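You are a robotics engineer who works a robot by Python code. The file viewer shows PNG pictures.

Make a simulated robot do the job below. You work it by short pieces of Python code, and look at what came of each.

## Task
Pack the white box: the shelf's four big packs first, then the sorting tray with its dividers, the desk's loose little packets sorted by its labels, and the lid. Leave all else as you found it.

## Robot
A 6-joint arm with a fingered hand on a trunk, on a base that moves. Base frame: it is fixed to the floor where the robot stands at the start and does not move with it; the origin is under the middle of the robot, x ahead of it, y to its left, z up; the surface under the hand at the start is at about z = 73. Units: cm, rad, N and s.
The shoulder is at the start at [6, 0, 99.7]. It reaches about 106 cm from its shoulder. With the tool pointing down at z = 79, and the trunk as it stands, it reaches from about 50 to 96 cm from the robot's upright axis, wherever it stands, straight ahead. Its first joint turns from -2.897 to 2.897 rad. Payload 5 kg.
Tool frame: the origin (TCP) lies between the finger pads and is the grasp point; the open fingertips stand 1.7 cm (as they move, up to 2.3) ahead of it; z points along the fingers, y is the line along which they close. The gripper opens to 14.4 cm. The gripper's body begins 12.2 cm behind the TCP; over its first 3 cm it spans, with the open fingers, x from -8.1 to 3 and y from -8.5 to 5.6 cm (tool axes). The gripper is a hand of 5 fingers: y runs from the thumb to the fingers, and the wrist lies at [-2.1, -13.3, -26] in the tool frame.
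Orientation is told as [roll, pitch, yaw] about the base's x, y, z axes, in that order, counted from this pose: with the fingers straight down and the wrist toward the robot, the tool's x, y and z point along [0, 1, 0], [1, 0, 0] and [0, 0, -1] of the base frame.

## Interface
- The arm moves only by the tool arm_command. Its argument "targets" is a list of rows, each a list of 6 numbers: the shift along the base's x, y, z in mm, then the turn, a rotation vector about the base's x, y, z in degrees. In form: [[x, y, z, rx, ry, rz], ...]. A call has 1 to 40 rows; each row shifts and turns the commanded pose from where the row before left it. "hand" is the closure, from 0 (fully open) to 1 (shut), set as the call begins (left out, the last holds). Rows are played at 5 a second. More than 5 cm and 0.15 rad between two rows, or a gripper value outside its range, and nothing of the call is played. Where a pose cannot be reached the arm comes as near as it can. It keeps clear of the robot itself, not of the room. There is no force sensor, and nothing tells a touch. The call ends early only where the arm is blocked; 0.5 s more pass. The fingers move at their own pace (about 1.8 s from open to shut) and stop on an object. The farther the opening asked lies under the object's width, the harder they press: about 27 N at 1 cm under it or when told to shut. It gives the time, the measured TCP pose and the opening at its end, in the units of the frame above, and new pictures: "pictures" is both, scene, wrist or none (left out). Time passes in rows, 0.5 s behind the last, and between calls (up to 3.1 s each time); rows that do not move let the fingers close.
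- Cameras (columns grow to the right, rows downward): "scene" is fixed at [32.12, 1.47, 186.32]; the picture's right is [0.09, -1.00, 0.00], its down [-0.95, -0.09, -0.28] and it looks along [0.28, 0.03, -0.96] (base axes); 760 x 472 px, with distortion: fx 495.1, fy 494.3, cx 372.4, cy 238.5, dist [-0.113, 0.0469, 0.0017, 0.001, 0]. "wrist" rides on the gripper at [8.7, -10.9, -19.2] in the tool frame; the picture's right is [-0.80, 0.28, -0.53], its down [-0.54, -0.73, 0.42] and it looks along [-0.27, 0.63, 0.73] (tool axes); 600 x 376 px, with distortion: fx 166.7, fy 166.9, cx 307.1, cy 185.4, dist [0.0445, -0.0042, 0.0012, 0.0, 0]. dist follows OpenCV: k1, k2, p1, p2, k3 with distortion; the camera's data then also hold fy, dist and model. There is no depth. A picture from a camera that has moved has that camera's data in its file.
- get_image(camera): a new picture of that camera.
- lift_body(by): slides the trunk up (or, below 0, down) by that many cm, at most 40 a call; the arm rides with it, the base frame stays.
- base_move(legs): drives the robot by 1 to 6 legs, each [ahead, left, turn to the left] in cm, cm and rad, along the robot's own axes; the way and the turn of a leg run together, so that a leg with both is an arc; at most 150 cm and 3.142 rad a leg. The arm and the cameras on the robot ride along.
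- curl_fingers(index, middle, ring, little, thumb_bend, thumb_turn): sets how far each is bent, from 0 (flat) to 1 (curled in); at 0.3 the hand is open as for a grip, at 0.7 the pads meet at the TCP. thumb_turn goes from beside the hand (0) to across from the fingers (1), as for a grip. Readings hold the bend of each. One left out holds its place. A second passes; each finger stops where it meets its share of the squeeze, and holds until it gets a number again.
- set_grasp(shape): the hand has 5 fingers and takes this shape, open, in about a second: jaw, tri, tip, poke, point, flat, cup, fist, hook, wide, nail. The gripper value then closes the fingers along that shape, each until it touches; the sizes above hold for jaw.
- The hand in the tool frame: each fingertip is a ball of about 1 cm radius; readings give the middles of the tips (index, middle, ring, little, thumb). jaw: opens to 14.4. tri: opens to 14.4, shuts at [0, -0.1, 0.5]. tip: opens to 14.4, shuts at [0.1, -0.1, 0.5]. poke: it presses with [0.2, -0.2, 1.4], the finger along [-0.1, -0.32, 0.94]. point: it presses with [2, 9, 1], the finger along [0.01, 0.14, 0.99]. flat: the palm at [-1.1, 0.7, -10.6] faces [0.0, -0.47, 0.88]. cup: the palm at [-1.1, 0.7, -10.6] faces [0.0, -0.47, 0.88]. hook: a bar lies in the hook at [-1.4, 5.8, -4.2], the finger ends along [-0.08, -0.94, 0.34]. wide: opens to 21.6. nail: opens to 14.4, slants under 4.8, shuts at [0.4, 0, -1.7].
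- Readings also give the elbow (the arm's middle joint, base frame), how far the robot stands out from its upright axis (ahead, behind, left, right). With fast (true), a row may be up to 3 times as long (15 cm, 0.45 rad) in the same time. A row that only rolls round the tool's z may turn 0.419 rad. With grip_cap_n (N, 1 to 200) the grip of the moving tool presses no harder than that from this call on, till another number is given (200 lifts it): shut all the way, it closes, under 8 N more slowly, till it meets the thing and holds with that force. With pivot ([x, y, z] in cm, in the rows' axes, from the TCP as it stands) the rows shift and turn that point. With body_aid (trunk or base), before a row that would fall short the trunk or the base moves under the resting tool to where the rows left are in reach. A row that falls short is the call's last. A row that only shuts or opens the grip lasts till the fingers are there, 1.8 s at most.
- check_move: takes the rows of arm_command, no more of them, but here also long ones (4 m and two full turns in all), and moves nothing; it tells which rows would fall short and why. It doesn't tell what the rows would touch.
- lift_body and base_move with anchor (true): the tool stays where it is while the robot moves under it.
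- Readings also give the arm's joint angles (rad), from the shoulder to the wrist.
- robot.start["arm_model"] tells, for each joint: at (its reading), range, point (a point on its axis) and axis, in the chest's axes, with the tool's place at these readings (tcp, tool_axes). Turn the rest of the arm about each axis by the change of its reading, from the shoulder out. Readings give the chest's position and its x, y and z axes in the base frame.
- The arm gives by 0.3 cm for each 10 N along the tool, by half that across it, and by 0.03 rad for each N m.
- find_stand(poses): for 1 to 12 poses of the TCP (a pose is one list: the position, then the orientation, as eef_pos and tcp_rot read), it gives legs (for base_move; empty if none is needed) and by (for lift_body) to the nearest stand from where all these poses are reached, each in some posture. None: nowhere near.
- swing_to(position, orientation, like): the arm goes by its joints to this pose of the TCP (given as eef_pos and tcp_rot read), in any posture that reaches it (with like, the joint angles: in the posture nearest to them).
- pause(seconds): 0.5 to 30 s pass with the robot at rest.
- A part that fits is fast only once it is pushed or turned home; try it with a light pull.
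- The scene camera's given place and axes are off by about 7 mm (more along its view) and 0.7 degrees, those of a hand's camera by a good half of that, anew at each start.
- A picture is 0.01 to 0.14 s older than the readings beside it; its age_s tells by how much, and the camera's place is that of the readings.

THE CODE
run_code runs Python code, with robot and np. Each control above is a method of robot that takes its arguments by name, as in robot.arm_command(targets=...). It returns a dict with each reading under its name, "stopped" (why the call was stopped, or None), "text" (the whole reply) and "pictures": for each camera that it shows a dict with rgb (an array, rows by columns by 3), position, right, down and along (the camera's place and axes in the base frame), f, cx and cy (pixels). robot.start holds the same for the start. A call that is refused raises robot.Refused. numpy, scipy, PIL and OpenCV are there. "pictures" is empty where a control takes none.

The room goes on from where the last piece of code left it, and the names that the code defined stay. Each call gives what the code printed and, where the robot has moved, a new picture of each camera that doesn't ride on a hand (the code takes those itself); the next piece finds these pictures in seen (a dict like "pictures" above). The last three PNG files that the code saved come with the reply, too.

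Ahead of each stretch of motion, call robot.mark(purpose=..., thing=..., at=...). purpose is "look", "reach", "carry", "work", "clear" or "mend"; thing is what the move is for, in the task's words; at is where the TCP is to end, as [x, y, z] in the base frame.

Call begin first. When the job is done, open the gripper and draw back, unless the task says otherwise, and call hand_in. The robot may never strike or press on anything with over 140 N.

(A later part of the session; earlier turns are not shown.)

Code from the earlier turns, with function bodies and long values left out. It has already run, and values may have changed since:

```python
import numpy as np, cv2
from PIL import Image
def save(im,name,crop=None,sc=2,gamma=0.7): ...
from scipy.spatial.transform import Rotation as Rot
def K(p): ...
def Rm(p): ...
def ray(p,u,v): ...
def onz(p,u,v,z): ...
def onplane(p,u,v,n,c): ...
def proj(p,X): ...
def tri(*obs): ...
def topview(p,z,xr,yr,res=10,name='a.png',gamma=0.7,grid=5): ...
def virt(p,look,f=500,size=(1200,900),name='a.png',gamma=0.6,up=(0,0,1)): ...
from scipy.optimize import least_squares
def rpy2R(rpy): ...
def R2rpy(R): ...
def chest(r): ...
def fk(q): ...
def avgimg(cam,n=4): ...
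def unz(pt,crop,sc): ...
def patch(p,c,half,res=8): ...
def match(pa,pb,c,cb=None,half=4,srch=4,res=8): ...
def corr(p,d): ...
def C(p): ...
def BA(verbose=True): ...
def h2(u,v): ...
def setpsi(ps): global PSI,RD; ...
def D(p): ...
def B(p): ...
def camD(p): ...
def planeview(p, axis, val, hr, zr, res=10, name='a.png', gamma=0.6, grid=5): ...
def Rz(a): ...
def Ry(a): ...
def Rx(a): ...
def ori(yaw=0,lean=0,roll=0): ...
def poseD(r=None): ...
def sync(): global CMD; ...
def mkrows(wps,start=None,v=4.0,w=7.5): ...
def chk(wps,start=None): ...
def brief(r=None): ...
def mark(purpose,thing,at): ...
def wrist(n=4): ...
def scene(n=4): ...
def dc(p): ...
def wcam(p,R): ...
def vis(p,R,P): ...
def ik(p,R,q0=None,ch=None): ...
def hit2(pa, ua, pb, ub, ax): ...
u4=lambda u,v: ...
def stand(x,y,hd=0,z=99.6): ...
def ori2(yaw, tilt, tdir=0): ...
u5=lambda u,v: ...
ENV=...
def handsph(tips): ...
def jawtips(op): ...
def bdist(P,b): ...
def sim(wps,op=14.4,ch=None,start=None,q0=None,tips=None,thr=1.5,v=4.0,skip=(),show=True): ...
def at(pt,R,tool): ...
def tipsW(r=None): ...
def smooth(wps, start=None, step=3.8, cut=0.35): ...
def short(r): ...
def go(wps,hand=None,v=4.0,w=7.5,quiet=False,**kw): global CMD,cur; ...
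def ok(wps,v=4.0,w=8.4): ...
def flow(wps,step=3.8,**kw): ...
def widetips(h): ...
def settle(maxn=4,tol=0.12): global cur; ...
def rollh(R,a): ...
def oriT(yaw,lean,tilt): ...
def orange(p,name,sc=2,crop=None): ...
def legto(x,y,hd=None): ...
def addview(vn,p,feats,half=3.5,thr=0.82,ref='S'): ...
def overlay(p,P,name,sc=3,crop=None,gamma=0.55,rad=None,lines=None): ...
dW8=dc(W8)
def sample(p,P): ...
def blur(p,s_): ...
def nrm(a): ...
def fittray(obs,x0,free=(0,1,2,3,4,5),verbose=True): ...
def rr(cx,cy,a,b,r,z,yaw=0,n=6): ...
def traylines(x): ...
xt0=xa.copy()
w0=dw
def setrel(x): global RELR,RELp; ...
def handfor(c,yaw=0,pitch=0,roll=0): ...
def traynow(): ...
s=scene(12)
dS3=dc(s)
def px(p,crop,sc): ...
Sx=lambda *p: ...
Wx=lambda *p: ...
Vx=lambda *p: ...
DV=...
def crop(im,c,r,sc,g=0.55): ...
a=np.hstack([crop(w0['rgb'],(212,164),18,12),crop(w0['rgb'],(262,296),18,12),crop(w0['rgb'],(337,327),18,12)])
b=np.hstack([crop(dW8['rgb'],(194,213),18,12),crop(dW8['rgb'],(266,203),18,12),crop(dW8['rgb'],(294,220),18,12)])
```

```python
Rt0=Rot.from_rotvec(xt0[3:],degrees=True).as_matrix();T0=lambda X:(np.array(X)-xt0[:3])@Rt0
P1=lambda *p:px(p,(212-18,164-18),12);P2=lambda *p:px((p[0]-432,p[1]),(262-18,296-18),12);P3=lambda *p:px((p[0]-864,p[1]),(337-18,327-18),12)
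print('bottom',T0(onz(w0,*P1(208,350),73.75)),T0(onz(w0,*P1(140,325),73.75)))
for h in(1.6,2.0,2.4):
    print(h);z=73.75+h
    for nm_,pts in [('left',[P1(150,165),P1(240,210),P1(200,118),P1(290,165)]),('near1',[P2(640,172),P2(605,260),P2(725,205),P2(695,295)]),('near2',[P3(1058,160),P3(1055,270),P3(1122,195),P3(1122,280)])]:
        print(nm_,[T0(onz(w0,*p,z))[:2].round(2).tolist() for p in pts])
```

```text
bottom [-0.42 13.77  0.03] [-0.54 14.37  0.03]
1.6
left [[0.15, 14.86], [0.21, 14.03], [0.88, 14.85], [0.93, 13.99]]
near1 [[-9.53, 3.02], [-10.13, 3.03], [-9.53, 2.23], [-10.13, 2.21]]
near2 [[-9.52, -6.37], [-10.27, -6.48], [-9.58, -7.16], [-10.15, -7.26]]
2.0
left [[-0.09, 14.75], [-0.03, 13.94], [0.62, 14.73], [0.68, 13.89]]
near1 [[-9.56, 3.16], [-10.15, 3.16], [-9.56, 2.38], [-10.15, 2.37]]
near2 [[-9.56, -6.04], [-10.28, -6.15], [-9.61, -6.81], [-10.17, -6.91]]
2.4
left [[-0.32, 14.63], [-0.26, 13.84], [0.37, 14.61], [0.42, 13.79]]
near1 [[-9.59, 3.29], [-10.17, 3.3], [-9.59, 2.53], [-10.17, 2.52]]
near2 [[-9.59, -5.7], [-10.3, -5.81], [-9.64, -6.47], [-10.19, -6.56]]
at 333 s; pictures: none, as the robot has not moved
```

```python
ENV['rackM']=(47,67.3,29.3,29.8,73.5,78.9);ENV['rackR']=(47,67.3,24.8,25.3,73.5,78.9)
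for st in [(5,-29,0,99.6),(5,-29,0,92)]:
    print(st);ch=stand(*st)
    s0=(np.array([64,-13,100.]),ori(0,12));q0=ik(*s0,None,ch)[0];print(q0)
    RL=oriT(88.6,-2,0);RS=oriT(88.3,-2,10);RSp=oriT(90.3,0,10)
    w_=[((58,10,95),ori(50,5)),((57.15,34,85),RL),((57.15,34,77.8),RL),((57.15,33.5,85),RL),((57,10,97),ori(55,0)),((63,-22,98),ori(10,0)),((82.5,-35,97.5),ori(0,0)),((82.5,-35,90.2),ori(0,0)),
        ((80,-35,97.5),ori(0,0)),((62,-20,97),ori(25,0)),((54,10,92),RS),((52,29.6,84),RS),((52,29.6,77.8),RS),((52,29.6,85),RS),((54,-10,97),RSp),((62,-32,98),RSp),((77.3,-32.2,97.5),RSp),((77.3,-32.2,90.2),RSp),((77.3,-41,97.5),RSp),((77.3,-41,90.2),RSp)]
    sim(w_,tips=widetips(0.9),ch=ch,start=s0,q0=q0,thr=1.0)
```

```text
(5, -29, 0, 99.6)
[-0.38 -0.17  0.    2.14 -0.84  0.52  0.78]
0 [58. 10. 95.] err 0.0 dq 0.26 min|q6| 0.40 [-0.59  0.11  0.    1.91  0.33  0.51 -0.76] {}
1 [57.15 34.   85.  ] err 0.0 dq 0.21 min|q6| 0.54 [-0.81  0.86  0.    1.01  0.26  1.01 -1.27] {}
2 [57.15 34.   77.8 ] err 0.0 dq 0.07 min|q6| 0.88 [-0.81  0.93  0.    1.07  0.36  0.88 -1.33] {'rackM': (0.4, 'tip_')}
3 [57.15 33.5  85.  ] err 0.0 dq 0.06 min|q6| 0.94 [-0.81  0.84  0.    1.03  0.27  1.01 -1.28] {}
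4 [57. 10. 97.] err 0.0 dq 0.18 min|q6| 0.73 [-0.59  0.13  0.    1.81  0.19  0.73 -0.8 ] {}
5 [ 63. -22.  98.] err 0.0 dq 0.06 min|q6| 0.65 [-0.06 -0.12  0.    2.06 -0.04  0.65 -0.36] {}
6 [ 82.5 -35.   97.5] err 0.0 dq 0.14 min|q6| 0.65 [ 0.14  0.42  0.    1.41 -0.07  0.78 -0.42] {}
7 [ 82.5 -35.   90.2] err 0.0 dq 0.09 min|q6| 0.60 [ 0.14  0.48  0.    1.51  0.02  0.6  -0.41] {}
8 [ 80.  -35.   97.5] err 0.0 dq 0.08 min|q6| 0.67 [ 0.15  0.35  0.    1.51 -0.05  0.75 -0.43] {}
9 [ 62. -20.  97.] err 0.0 dq 0.12 min|q6| 0.70 [-0.04 -0.1   0.    2.06  0.24  0.71 -0.86] {}
10 [54. 10. 92.] err 0.0 dq 0.10 min|q6| 0.70 [-0.58  0.17  0.    1.88  0.45  0.81 -1.65] {}
11 [52.  29.6 84. ] err 0.0 dq 0.08 min|q6| 0.60 [-0.88  0.57  0.    1.52  0.37  0.6  -1.25] {}
12 [52.  29.6 77.8] err 0.0 dq 0.08 min|q6| 0.48 [-0.88  0.65  0.    1.56  0.52  0.48 -1.37] {'rackM': (0.8, 'tip2'), 'rackR': (0.4, 'tip_')}
13 [52.  29.6 85. ] err 0.0 dq 0.10 min|q6| 0.55 [-0.88  0.56  0.    1.52  0.34  0.62 -1.24] {}
14 [ 54. -10.  97.] err 0.0 dq 0.10 min|q6| 0.62 [-0.14 -0.06  0.    2.03  0.39  1.23 -2.17] {}
15 [ 62. -32.  98.] err 0.0 dq 0.09 min|q6| 1.30 [ 0.32  0.21  0.    1.69  0.18  1.65 -2.63] {}
16 [ 77.3 -32.2  97.5] err 0.0 dq 0.20 min|q6| 1.66 [ 0.25  0.67  0.    1.04  0.11  1.79 -2.52] {}
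17 [ 77.3 -32.2  90.2] err 0.0 dq 0.09 min|q6| 1.63 [ 0.25  0.7   0.    1.17  0.2   1.63 -2.55] {}
18 [ 77.3 -41.   97.5] err 0.0 dq 0.13 min|q6| 1.73 [ 0.38  0.78  0.    0.85  0.    1.98 -2.67] {}
19 [ 77.3 -41.   90.2] err 0.0 dq 0.10 min|q6| 1.79 [ 0.38  0.79  0.    1.    0.1   1.79 -2.68] {}
(5, -29, 0, 92)
[-0.38 -0.21  0.    2.   -0.7   0.7   0.51]
0 [58. 10. 95.] err 0.0 dq 0.18 min|q6| 0.62 [-0.59  0.06  0.    1.79  0.15  0.71 -0.68] {}
1 [57.15 34.   85.  ] err 0.0 dq 0.22 min|q6| 0.73 [-0.81  0.82  0.    0.89  0.15  1.18 -1.23] {}
2 [57.15 34.   77.8 ] err 0.0 dq 0.08 min|q6| 1.02 [-0.81  0.86  0.    1.01  0.25  1.02 -1.27] {'rackM': (0.4, 'tip_')}
3 [57.15 33.5  85.  ] err 0.0 dq 0.08 min|q6| 1.09 [-0.81  0.8   0.    0.92  0.16  1.17 -1.24] {}
4 [57. 10. 97.] err 0.0 dq 0.18 min|q6| 0.92 [-0.59  0.09  0.    1.66  0.07  0.93 -0.77] {}
5 [ 63. -22.  98.] err 0.0 dq 0.06 min|q6| 0.87 [-0.06 -0.16  0.    1.91 -0.13  0.87 -0.39] {}
6 [ 82.5 -35.   97.5] err 0.0 dq 0.14 min|q6| 0.87 [ 0.14  0.41  0.    1.25 -0.15  0.99 -0.45] {}
7 [ 82.5 -35.   90.2] err 0.0 dq 0.10 min|q6| 0.79 [ 0.14  0.42  0.    1.4  -0.07  0.79 -0.42] {}
8 [ 80.  -35.   97.5] err 0.0 dq 0.09 min|q6| 0.87 [ 0.15  0.33  0.    1.36 -0.13  0.96 -0.45] {}
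9 [ 62. -20.  97.] err 0.0 dq 0.12 min|q6| 0.90 [-0.04 -0.14  0.    1.92  0.1   0.92 -0.81] {}
10 [54. 10. 92.] err 0.0 dq 0.09 min|q6| 0.90 [-0.58  0.11  0.    1.76  0.29  0.98 -1.56] {}
11 [52.  29.6 84. ] err 0.0 dq 0.08 min|q6| 0.76 [-0.88  0.49  0.    1.44  0.22  0.76 -1.17] {}
12 [52.  29.6 77.8] err 0.0 dq 0.07 min|q6| 0.62 [-0.88  0.55  0.    1.51  0.33  0.62 -1.24] {'rackM': (0.8, 'tip2'), 'rackR': (0.4, 'tip_')}
13 [52.  29.6 85. ] err 0.0 dq 0.08 min|q6| 0.70 [-0.88  0.48  0.    1.43  0.2   0.78 -1.17] {}
14 [ 54. -10.  97.] err 0.0 dq 0.09 min|q6| 0.79 [-0.14 -0.11  0.    1.88  0.27  1.4  -2.1 ] {}
15 [ 62. -32.  98.] err 0.0 dq 0.10 min|q6| 1.48 [ 0.32  0.18  0.    1.54  0.08  1.84 -2.61] {}
16 [ 77.3 -32.2  97.5] err 0.0 dq 0.24 min|q6| 1.85 [ 0.25  0.69  0.    0.82 -0.    2.01 -2.51] {}
17 [ 77.3 -32.2  90.2] err 0.0 dq 0.12 min|q6| 1.80 [ 0.25  0.66  0.    1.03  0.1   1.8  -2.52] {}
18 [ 77.3 -41.   97.5] err 0.0 dq 0.22 min|q6| 1.92 [ 0.38  0.85  0.    0.55 -0.14  2.27 -2.69] {}
19 [ 77.3 -41.   90.2] err 0.0 dq 0.18 min|q6| 1.99 [ 0.38  0.78  0.    0.84  0.    1.99 -2.67] {}
at 333 s; pictures: none, as the robot has not moved
```

```python
p,R=CMD
mark('clear','sorting tray',(61.5,-33,100))
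wps=[(p+[-0.7,0,4.5],ori(0,19)),((61.5,-33,100),ori(8,7))]
sim(wps,tips=widetips(0.75))
flow(wps,hand=0.8)
mark('reach','long divider',(57.15,34.1,77.8))
cur=robot.base_move(legs=[legto(5,-29)]);print(cur['stopped'],D((*cur['robot x, y, heading'][:2],0)),cur['robot x, y, heading']);sync();brief()
s=scene(10);S4=s;dS4=dc(s);w=wrist(6);W10=w;dW10=dc(w)
xT=fittray([(dS4,['Lmilk','Lcocoa','Lginger','Lcoco','Ltoffee','Llime'])],[82.5,-35,86.35,0,0,0.3])
xT=fittray([(dS4,['Lmilk','Lcocoa','Lginger','Lcoco','Ltoffee','Llime'])],[82.5,-35,86.35,0,0,0.3],free=(0,1,5))
overlay(dW10,tipsW(),'a.png',2,None,lines=traylines(xT)[:2],rad=1)
```

```text
0 [ 71.31 -34.73  98.35] err 0.0 dq 0.39 min|q6| 0.29 [-0.32  0.05  0.    2.02 -1.21  0.3   1.21] {}
1 [ 61.5 -33.  100. ] err 0.0 dq 0.43 min|q6| 0.34 [-0.34 -0.13  0.    2.07 -0.4   0.53  0.23] {}
t 335.0 tcp [ 61.46 -33.04 100.46] err [-0.04 -0.04  0.46] rot err [-0.04 -0.52 -0.13] open 4.41 q [-0.342, -0.136, 0.0, 2.068, -0.419, 0.529, 0.248] trunk [-40.6, 18.4]  
None [  4.9  -28.72   0.  ] [8.12, -27.98, 0.084]
t 336.6 tcp [ 64.02 -12.57 100.25] err [0. 0. 0.] rot err [0. 0. 0.] open 4.43 q [-0.342, -0.134, 0.0, 2.063, -0.414, 0.538, 0.239] trunk [-40.6, 18.4]  
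tray [ 82.45 -34.94  86.41   0.15   0.22   0.41] rms 0.44
tray [ 82.48 -34.96  86.35   0.     0.     0.37] rms 0.44
at 337 s; pictures: scene, a.png
```

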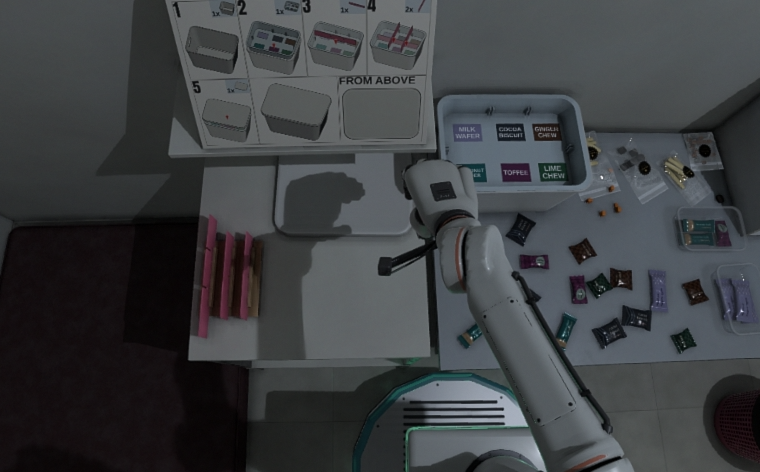

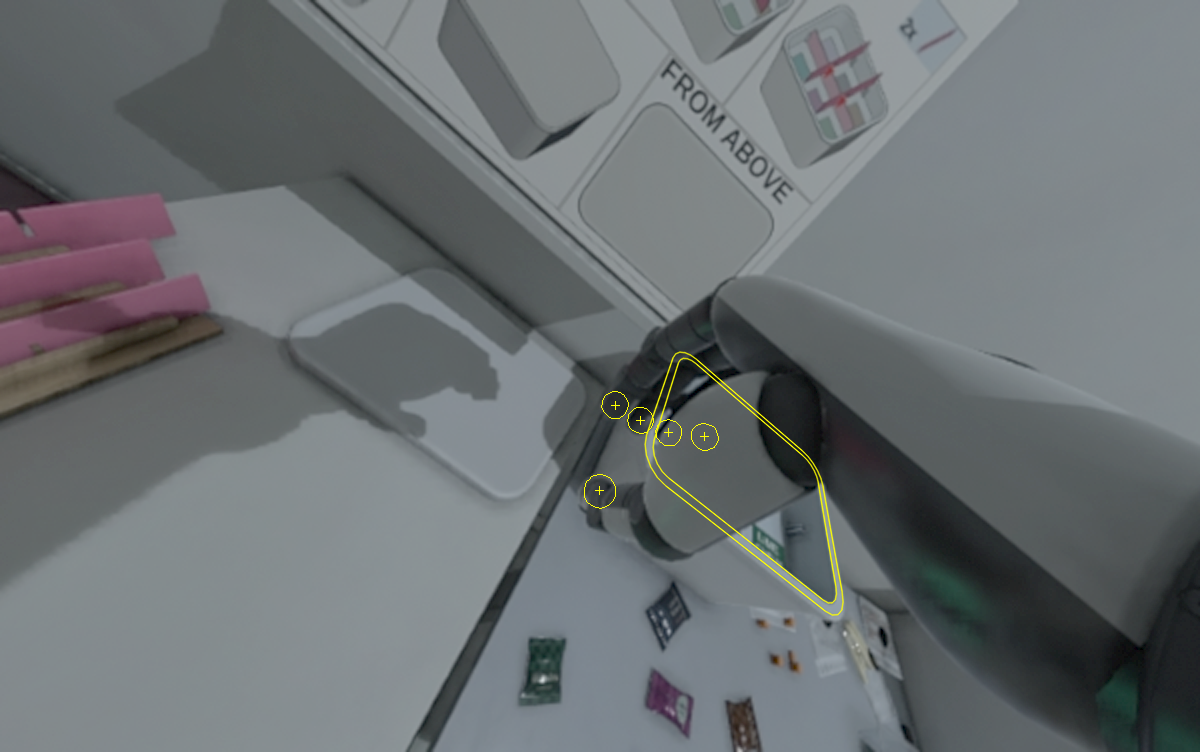

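```python
RL=oriT(88.6,-2,0);pL=np.array([57.15,34.0,77.75])
wps=[((58,10,94),ori(55,2)),(pL+[0,-2,9],RL),(pL+[0,0,3.6],RL)]
flow(wps,hand=0.905)
print(cur['fingertips'],tipsW())
w=wrist(6);W11=w;dW11=dc(w);s=scene(4);ds=dc(s)
def divl(c,yaw,L,H=4.9,lean=0):
    # c: middle of the top edge
    u=Rz(yaw)@[1,0,0];d=Rz(yaw)@Rx(-lean)@[0,0,-1];c=np.array(c,float);return np.array([c+u*L/2,c+u*L/2+d*H,c-u*L/2+d*H,c-u*L/2,c+u*L/2])
DL=[divl((57.15,34.15,78.85),-1.4,28.1,lean=5),divl((57.2,29.7,78.85),-1.6,19.9,lean=4),divl((57.15,25.2,78.85),-2,19.9,lean=5)]
overlay(dW11,tipsW(),'a.png',3,(100,60,500,376),lines=DL,rad=1)
```

```text
t 340.7 tcp [57.57 34.25 81.74] err [0.42 0.25 0.39] rot err [-0.23  0.01 -0.1 ] open 2.1 q [-0.836, 0.892, 0.0, 1.028, 0.297, 0.962, -1.29] trunk [-40.6, 18.4]  
[[0.88, 1.99, 0.59], [-1.65, 2.1, 0.49], [-3.82, 2.11, -0.01], [-6.01, 2.33, -1.7], [-0.07, -2.22, 0.4]] [[56.74 36.24 81.07]
 [59.27 36.29 81.17]
 [61.44 36.26 81.67]
 [63.64 36.49 83.35]
 [57.58 32.02 81.43]]
at 341 s; pictures: scene, a.png
```

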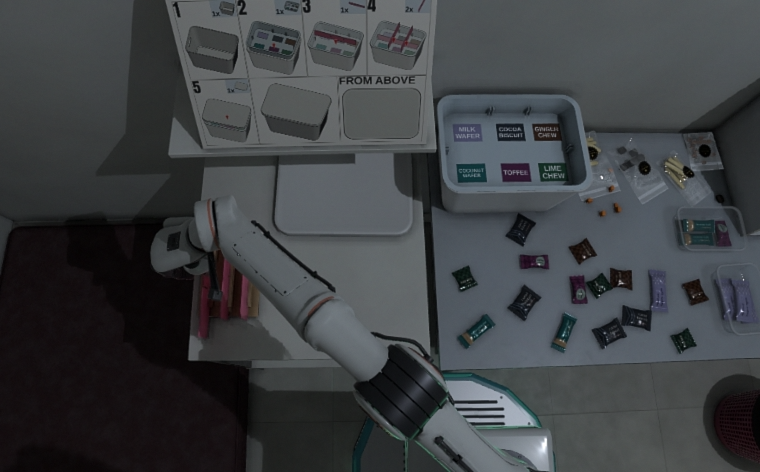

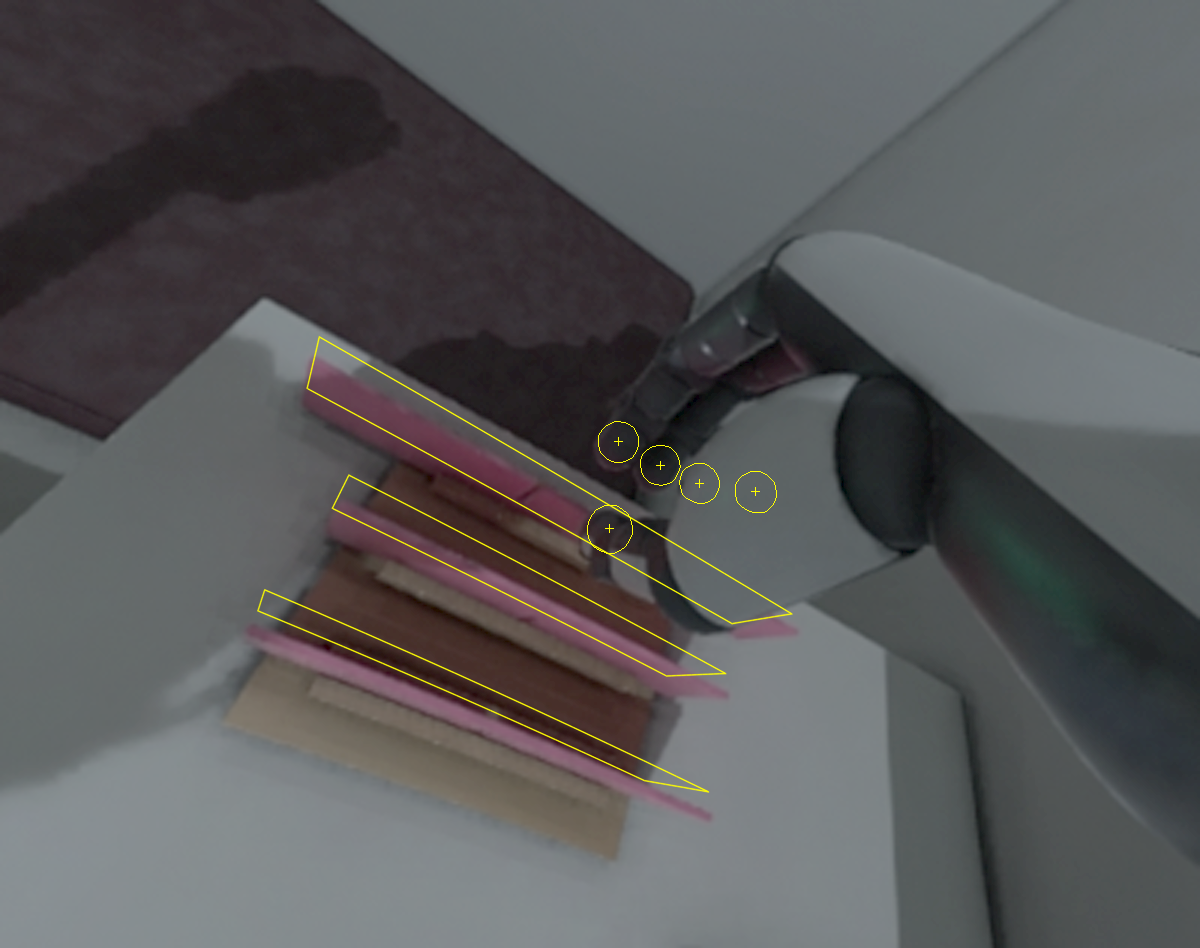

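```python
w=wrist(8);W11=w;dW11=dc(w);print(w['position'],w.get('age_s'))
r=robot.get_image(camera='wrist');print(r.keys(),r['text'][:600])
Q=lambda *p:px(p,(100,60),3)
for k,p in dict(Ln=(312,362),Lf=(799,631),Mn=(338,505),Mf=(729,694),Rn=(249,630),Rf=(711,818)).items(): print(k,onz(dW11,*Q(*p),78.85))
print('table corner',onz(dW11,*Q(265,296),73.5),onz(dS3,187.5,360,73.5))
print('rack',onz(dW11,*Q(224,722),73.9),onz(dW11,*Q(617,860),73.9),onz(*Sx(628,935),73.9),onz(*Sx(663,330),73.9))
overlay(dW11,tipsW(),'a.png',5,(165,150,385,355),rad=1)
```

```text
[ 45.49  29.55 101.25] 0.036
dict_keys(['stopped', 'text', 'taken', 'pictures']) taken
Ln [43.57 33.36 78.85]
Lf [71.86 33.12 78.85]
Mn [47.59 28.83 78.85]
Mf [67.55 28.65 78.85]
Rn [47.56 24.4  78.85]
Rf [67.44 24.06 78.85]
table corner [38.73 37.51 73.5 ] [38.21 38.3  73.5 ]
rack [48.51 21.71 73.9 ] [66.54 21.39 73.9 ] [47.9  22.39 73.9 ] [65.98 22.1  73.9 ]
at 341 s; pictures: a.png
```

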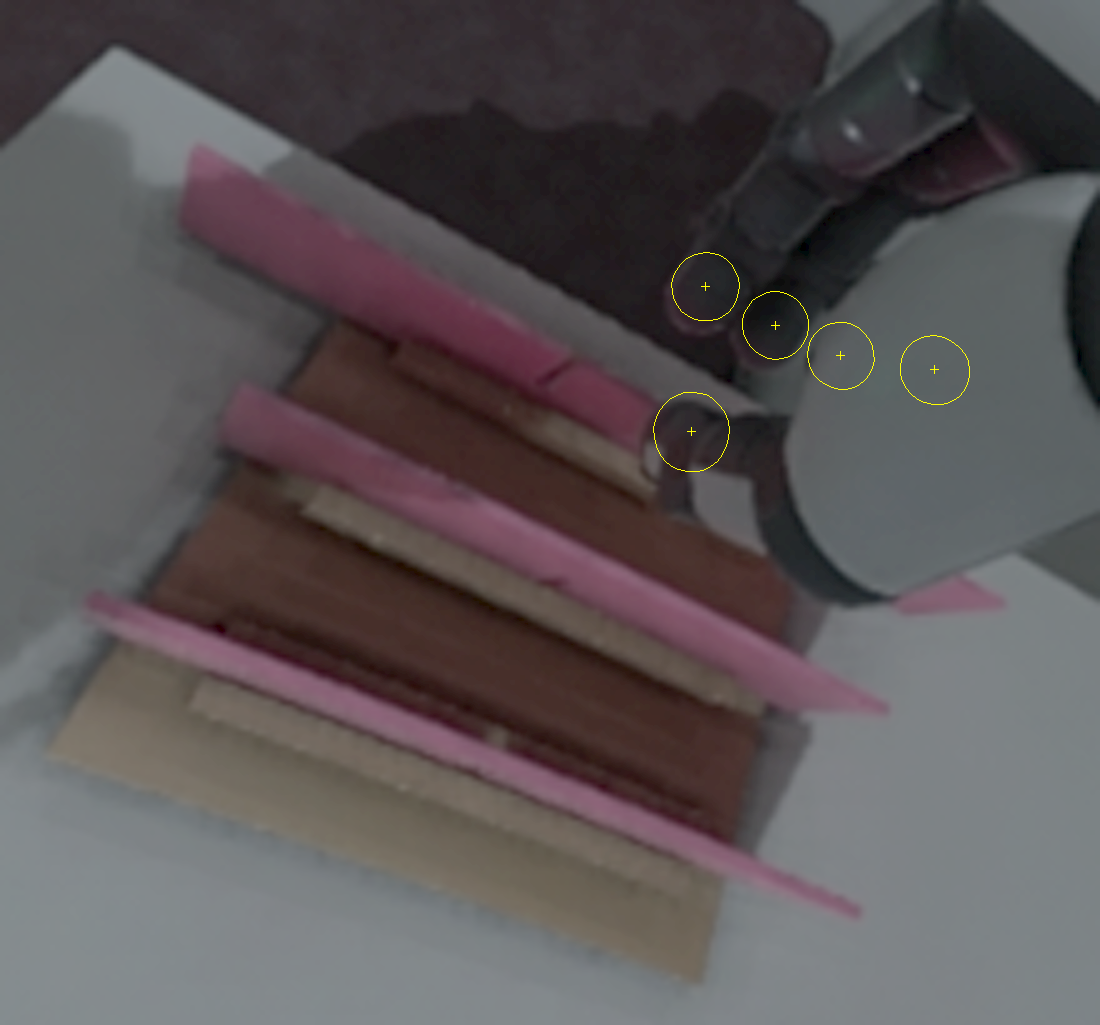

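```python
ERR=poseD(cur)[0]-CMD[0]
RL=oriT(89.2,-2,0);tgt=np.array([57.65,33.3,77.8])-ERR*[1,1,0.7]
go([(tgt+[0,0,2.6],RL,1.4),(tgt,RL,1.3)])
w=wrist(4);dw=dc(w);overlay(dw,tipsW(),'a.png',5,(165,130,385,335),rad=1)
print(tipsW())
go([(None,None)],hand=1.0,grip_cap_n=20)
settle(2);print(tipsW())
w=wrist(6);W12=w;dW12=dc(w);G12=poseD(cur);overlay(dW12,tipsW(),'b.png',5,(165,130,385,335),rad=1)
```

```text
t 342.1 tcp [57.59 32.98 77.53] err [ 0.36 -0.06  0.  ] rot err [-0.35  0.18 -0.25] open 2.1 q [-0.824, 0.911, 0.0, 1.1, 0.374, 0.888, -1.36] trunk [-40.6, 18.4]  
[[56.75 34.96 76.86]
 [59.28 35.03 76.95]
 [61.45 35.02 77.44]
 [63.65 35.27 79.12]
 [57.62 30.75 77.22]]
t 343.8 tcp [57.57 33.01 77.53] err [ 0.33 -0.04  0.  ] rot err [-0.35  0.18 -0.14] open 0.3 q [-0.824, 0.913, 0.0, 1.098, 0.374, 0.89, -1.361] trunk [-40.6, 18.4]  
open 0.29 [[0.9, 0.97, 0.52], [-1.65, 0.91, 0.52], [-3.93, 0.74, -0.04], [-6.13, 1.04, -1.71], [0.11, -0.88, 0.3]]
[[56.68 33.98 76.97]
 [59.23 33.88 76.97]
 [61.51 33.69 77.53]
 [63.72 34.02 79.18]
 [57.44 32.13 77.27]]
at 344 s; pictures: scene, a.png, b.png
```

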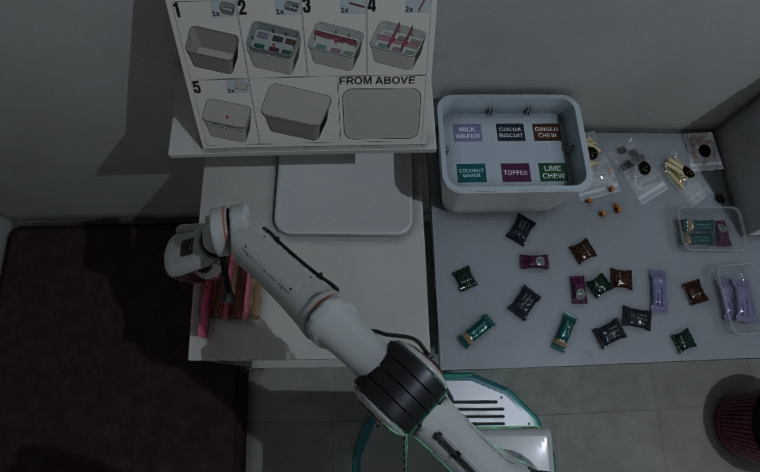

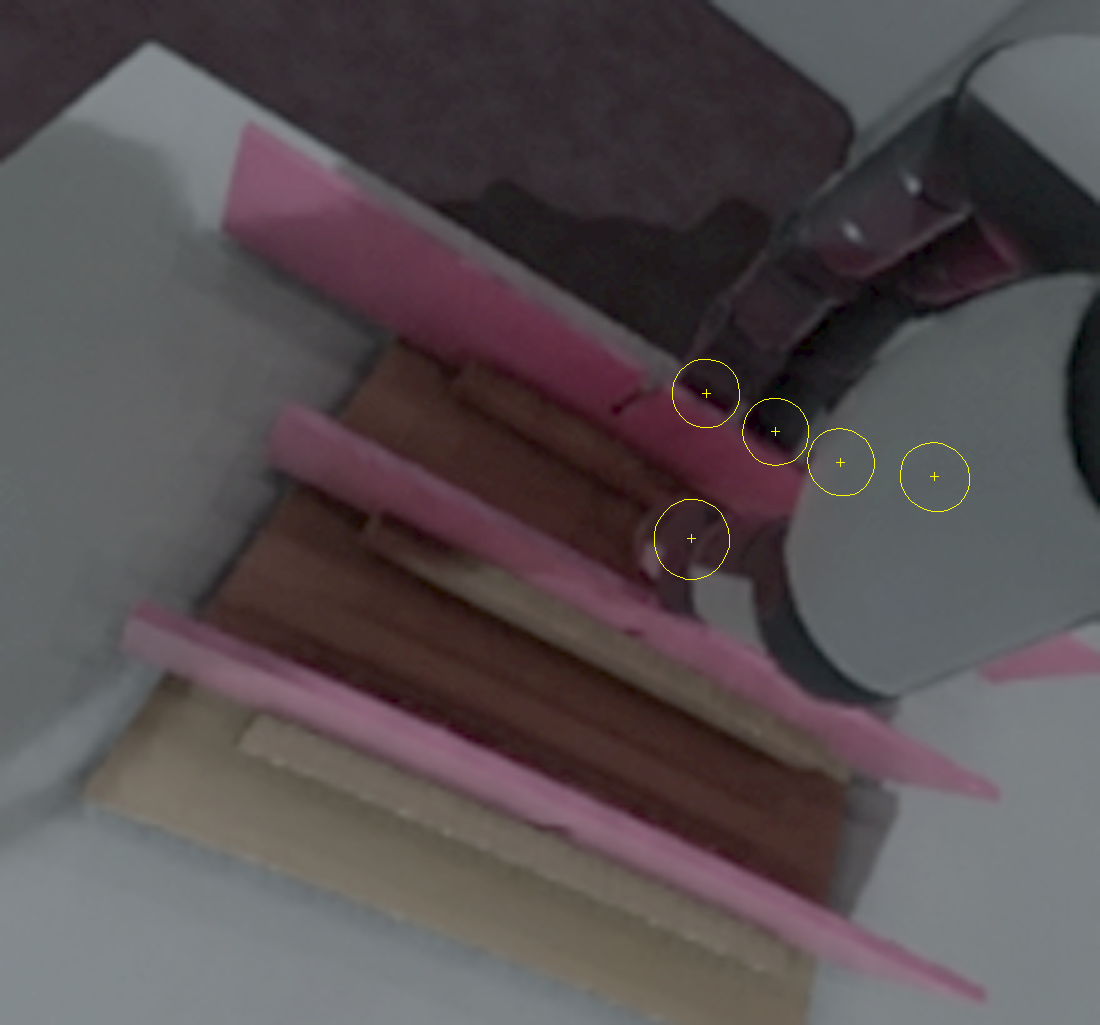

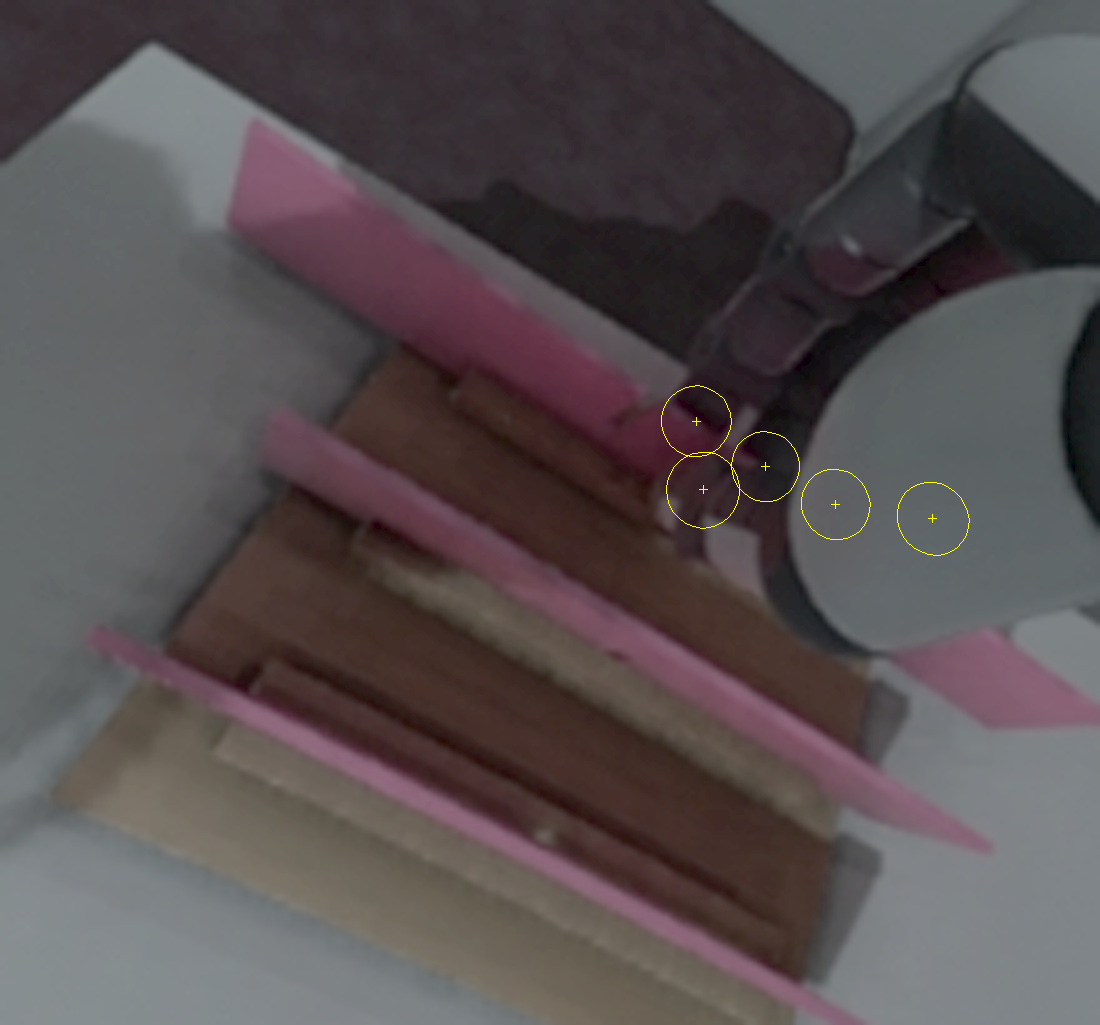

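```python
mark('carry','long divider',(82.5,-35,90))
p,R=CMD
go([(p+[0,0,2.4],R,0.8),(p+[0,0,8],R,2.0)])
print(cur['fingertips'])
w=wrist(8);W13=w;dW13=dc(w);G13=poseD(cur);overlay(dW13,tipsW(),'b.png',4,(150,110,430,376),rad=1)
```

```text
t 345.9 tcp [57.41 33.14 85.4 ] err [ 0.18  0.1  -0.13] rot err [-0.35  0.18 -0.25] open 0.29 q [-0.826, 0.833, 0.0, 1.038, 0.262, 1.025, -1.295] trunk [-40.6, 18.4]  
[[0.89, 1.08, 0.34], [-1.65, 0.91, 0.52], [-3.89, 0.66, -0.04], [-6.13, 1.04, -1.71], [0.05, -0.79, 0.33]]
at 346 s; pictures: scene, b.png
```

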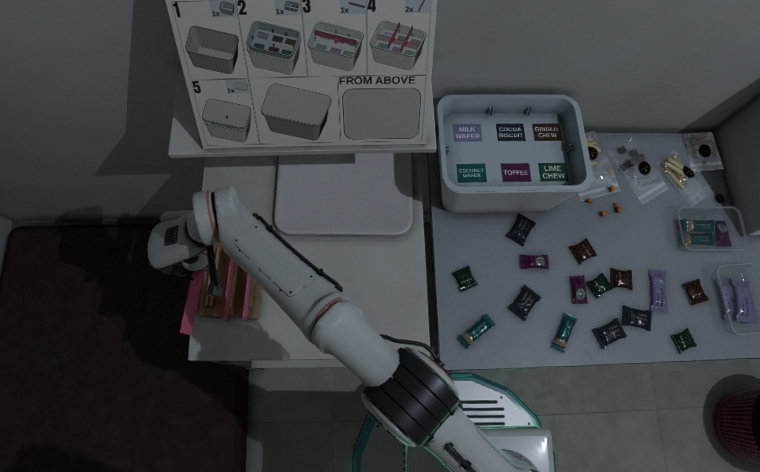

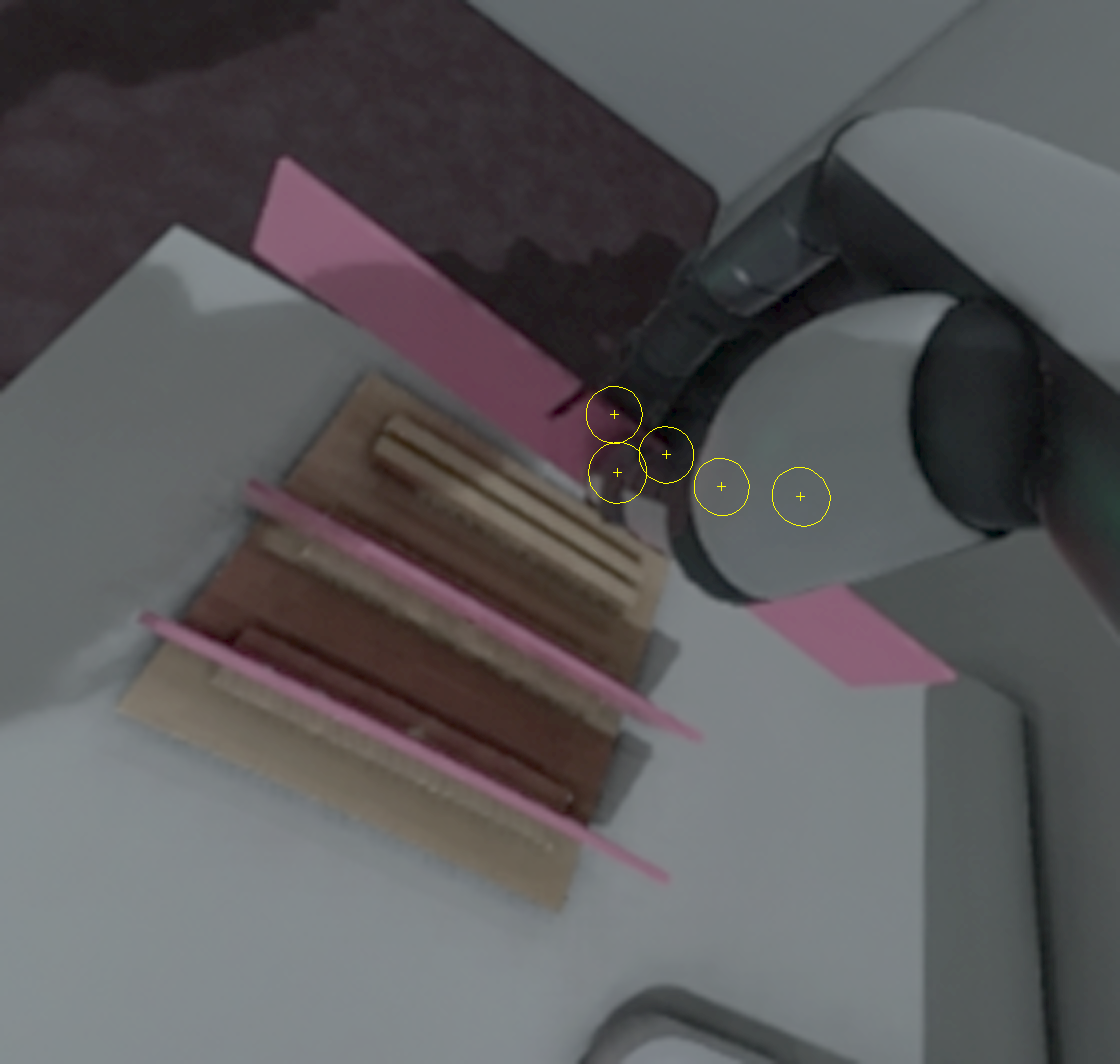

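```python
from scipy.spatial import ConvexHull
from scipy.ndimage import map_coordinates
def pinkm(p):
    im=p['rgb'].astype(float);return im[...,0]-im[...,1]
def dcorn(L,H,T): return np.array([[sx*L/2,sy*T/2,z] for sx in(-1,1) for sy in(-1,1) for z in(0,H)])
def xR(x): return Rot.from_rotvec(x[3:6],degrees=True).as_matrix()
def fitdiv(cams,c0,R0_,L,H=4.9,T=0.25,iters=4,rng=(6,3,2.5,2),prior=None,freeL=False,show=None,minc=14):
    x=np.zeros(8);x[6]=L;x[7]=H
    def world(x,U): return (U*[x[6]/2,T/2,x[7]])@(xR(x)@R0_).T+c0+x[:3]
    U8=np.array([[sx,sy,z] for sx in(-1,1) for sy in(-1,1) for z in(0,1)],float)
    pm=[pinkm(p) for p in cams]
    for it in range(iters):
        obs=[];r=rng[min(it,len(rng)-1)]
        for ci,p in enumerate(cams):
            Yc=(world(x,U8)-p['position'])@Rm(p).T;hv=ConvexHull(Yc[:,:2]/Yc[:,2:]).vertices;cen=proj(p,world(x,np.array([[0,0,.5]])))
            for a,b in zip(hv,np.roll(hv,-1)):
                l3=np.linalg.norm(world(x,U8[[a]])-world(x,U8[[b]]))
                if l3<1: continue
                n=int(l3*1.5)+3;ts=np.linspace(0.06,0.94,n) if l3>8 else np.linspace(0.2,0.8,6)
                UU=U8[a]+(U8[b]-U8[a])*ts[:,None];uv=proj(p,world(x,UU));uv2=proj(p,world(x,UU+(U8[b]-U8[a])*0.01));tg=uv2-uv;tg/=np.linalg.norm(tg,axis=1)[:,None]
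                nr=np.c_[tg[:,1],-tg[:,0]]
                for k in range(len(ts)):
                    s_=np.arange(-r-1.5,r+1.51,0.25);pts=uv[k]+s_[:,None]*nr[k]
                    if pts.min()<1 or pts[:,0].max()>pm[ci].shape[1]-2 or pts[:,1].max()>pm[ci].shape[0]-2: continue
                    pr=map_coordinates(pm[ci],pts[:,::-1].T,order=1);g=pr[:-4]-pr[4:];j=g.argmax()
                    if j in(0,len(g)-1): continue
                    jc=j+2;ins=pr[max(0,jc-8):jc-3].max() if jc>3 else pr[0];out=pr[jc+4:jc+9].min() if jc+4<len(pr) else pr[-1]
                    if ins-out<minc or ins<22: continue
                    h=(ins+out)/2;cr=[i for i in range(max(0,jc-5),min(len(pr)-1,jc+5)) if pr[i]>=h>pr[i+1]]
                    if not cr: continue
                    i=cr[0];so=s_[i]+0.25*(pr[i]-h)/(pr[i]-pr[i+1]);obs.append((ci,UU[k],uv[k]+so*nr[k],nr[k]))
        CI=np.array([o[0] for o in obs]);UU=np.array([o[1] for o in obs]);M=np.array([o[2] for o in obs]);N=np.array([o[3] for o in obs])
        fr=list(range(8 if freeL else 6));pw=np.array(prior if prior is not None else [2,2,2,15,15,15])
        def f(y):
            xx=x.copy();xx[fr]=y;W_=world(xx,UU);res=np.zeros(len(obs))
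            for ci,p in enumerate(cams):
                m=CI==ci
                if m.any(): res[m]=((np.atleast_2d(proj(p,W_[m]))-M[m])*N[m]).sum(1)
            return np.r_[res,0.3*xx[:6]/pw]
        so=least_squares(f,x[fr],loss='cauchy',f_scale=0.4);x[fr]=so.x
    res=so.fun[:len(obs)];c=c0+x[:3];R=xR(x)@R0_
    print('div c',c,'ends',(c-R[:,0]*x[6]/2).round(2),(c+R[:,0]*x[6]/2).round(2),'up',R[:,2].round(3),'L,H',x[6:].round(2),'n',[int((CI==i).sum()) for i in range(len(cams))],'med',np.median(abs(res)).round(2))
    return c,R
def dlines(c,R,L,H=4.9): return [np.array([[-L/2,0,0],[L/2,0,0],[L/2,0,H],[-L/2,0,H],[-L/2,0,0]])@R.T+c]
def pnp(cam,uv,Pm,c0,R0_):
    f=lambda x:(proj(cam,Pm@(xR(x)@R0_).T+c0+x[:3])-uv).ravel()
    so=least_squares(f,np.zeros(6));print('pnp rms',np.sqrt((so.fun**2).mean()).round(2));return c0+so.x[:3],xR(so.x)@R0_
LL=28.2;Q=lambda *p:px(p,(150,110),4)
c,R=pnp(dW13,np.array([Q(285,157),Q(252,250),Q(957,679),Q(850,687)]),np.array([[-LL/2,0,4.9],[-LL/2,0,0],[LL/2,0,4.9],[LL/2,0,0]]),np.array([57.5,33,82.]),Rz(-5))
c,R=fitdiv([dW13],c,R,LL)
p,Rh=G13;print('in tool',Rh.T@(c-p),(Rh.T@R).round(3))
overlay(dW13,[],'b.png',4,(150,110,430,376),lines=dlines(c,R,LL))
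```

```text
pnp rms 0.13
div c [57.53 32.5  82.26] ends [43.54 34.26 82.32] [71.52 30.74 82.2 ] up [0.01 0.08 1.  ] L,H [28.2  4.9] n [65] med 0.09
in tool [-0.14 -0.51  3.17] [[-0.99 -0.11 -0.01]
 [-0.11  0.99  0.04]
 [ 0.01  0.04 -1.  ]]
at 346 s; pictures: b.png
```

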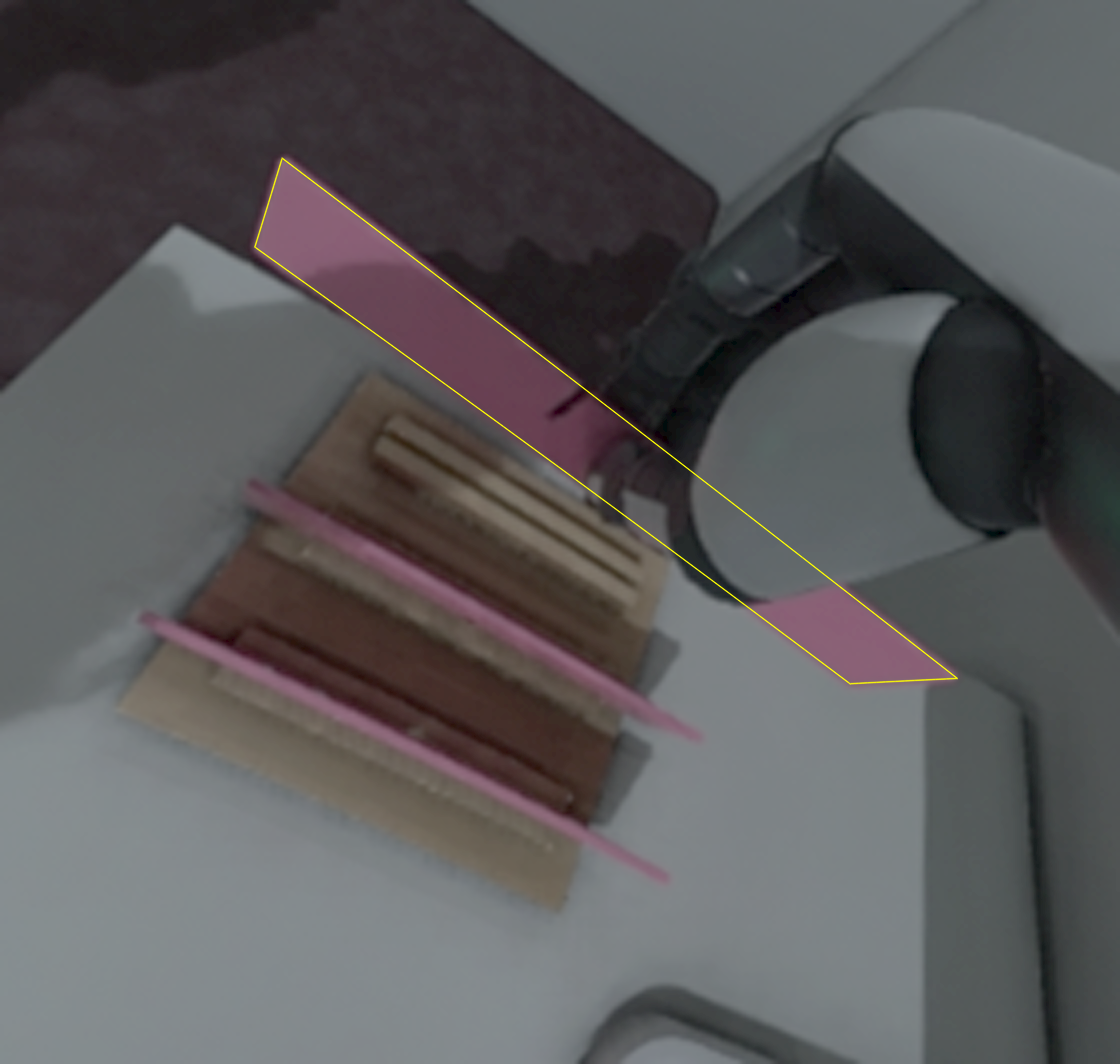

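```python
def setrel2(c,R,G=None):
    global RELp,RELR
    p,Rh=G or poseD(cur);RELp=Rh.T@(c-p);RELR=Rh.T@R
def objnow():
    p,R=poseD(cur);return p+R@RELp,R@RELR
setrel2(c,R,G13)
wps=[handfor((56.5,12,92),-40),handfor((62,-20,94.5),-80),handfor((72,-34,94.5),-89.6),handfor((82.1,-35,92.9),-89.6)]
sim(wps,tips=widetips(0.99))
flow(wps,step=3.6)
w=wrist(8);W14=w;dW14=dc(w);s=scene(8);dS5=dc(s)
c,R=fitdiv([dW14],*objnow(),LL);print('pred',objnow()[0],cur['fingertips'])
cs,Rs=fitdiv([dS5],c,R,LL,prior=[2,2,0.02,15,15,15])
xw=fittray([(dW14,['Lmilk','Lcoco','Llime'])],xT,free=(0,1,2,5))
overlay(dW14,[],'a.png',4,(150,110,430,376),lines=dlines(c,R,LL)+traylines(xw)[:2])
save(s['rgb'],'b.png',(425,70,625,230),6,0.7)
```

```text
0 [56.57 12.42 95.18] err 0.0 dq 0.22 min|q6| 0.62 [-0.65  0.15  0.    1.85  0.28  0.62 -0.83] {}
1 [ 62.32 -19.73  97.68] err 0.0 dq 0.07 min|q6| 0.58 [-0.11 -0.15  0.    2.11  0.09  0.6  -0.53] {}
2 [ 72.37 -33.79  97.68] err 0.0 dq 0.07 min|q6| 0.61 [ 0.16  0.13  0.    1.81  0.17  0.66 -0.7 ] {}
3 [ 82.47 -34.79  96.08] err 0.0 dq 0.13 min|q6| 0.67 [ 0.14  0.42  0.    1.46  0.12  0.71 -0.66] {}
t 351.7 tcp [ 82.72 -34.72  96.16] err [0.26 0.07 0.08] rot err [-0.31  0.15 -0.02] open 0.33 q [0.131, 0.419, 0.0, 1.456, 0.093, 0.719, -0.635] trunk [-40.6, 18.4]  
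div c [ 82.11 -35.09  92.92] ends [ 81.96 -20.99  92.76] [ 82.26 -49.19  93.08] up [0.02 0.01 1.  ] L,H [28.2  4.9] n [23] med 0.04
pred [ 82.35 -34.95  92.98] [[0.89, 1.08, 0.34], [-1.65, 0.91, 0.52], [-3.89, 0.66, -0.04], [-6.13, 1.04, -1.71], [0.05, -0.79, 0.33]]
div c [ 82.12 -34.58  92.92] ends [ 82.15 -20.48  92.75] [ 82.1  -48.68  93.08] up [0.02 0.01 1.  ] L,H [28.2  4.9] n [25] med 0.09
tray [ 82.57 -35.21  86.3    0.     0.     0.17] rms 0.79
at 352 s; pictures: scene, a.png, b.png
```

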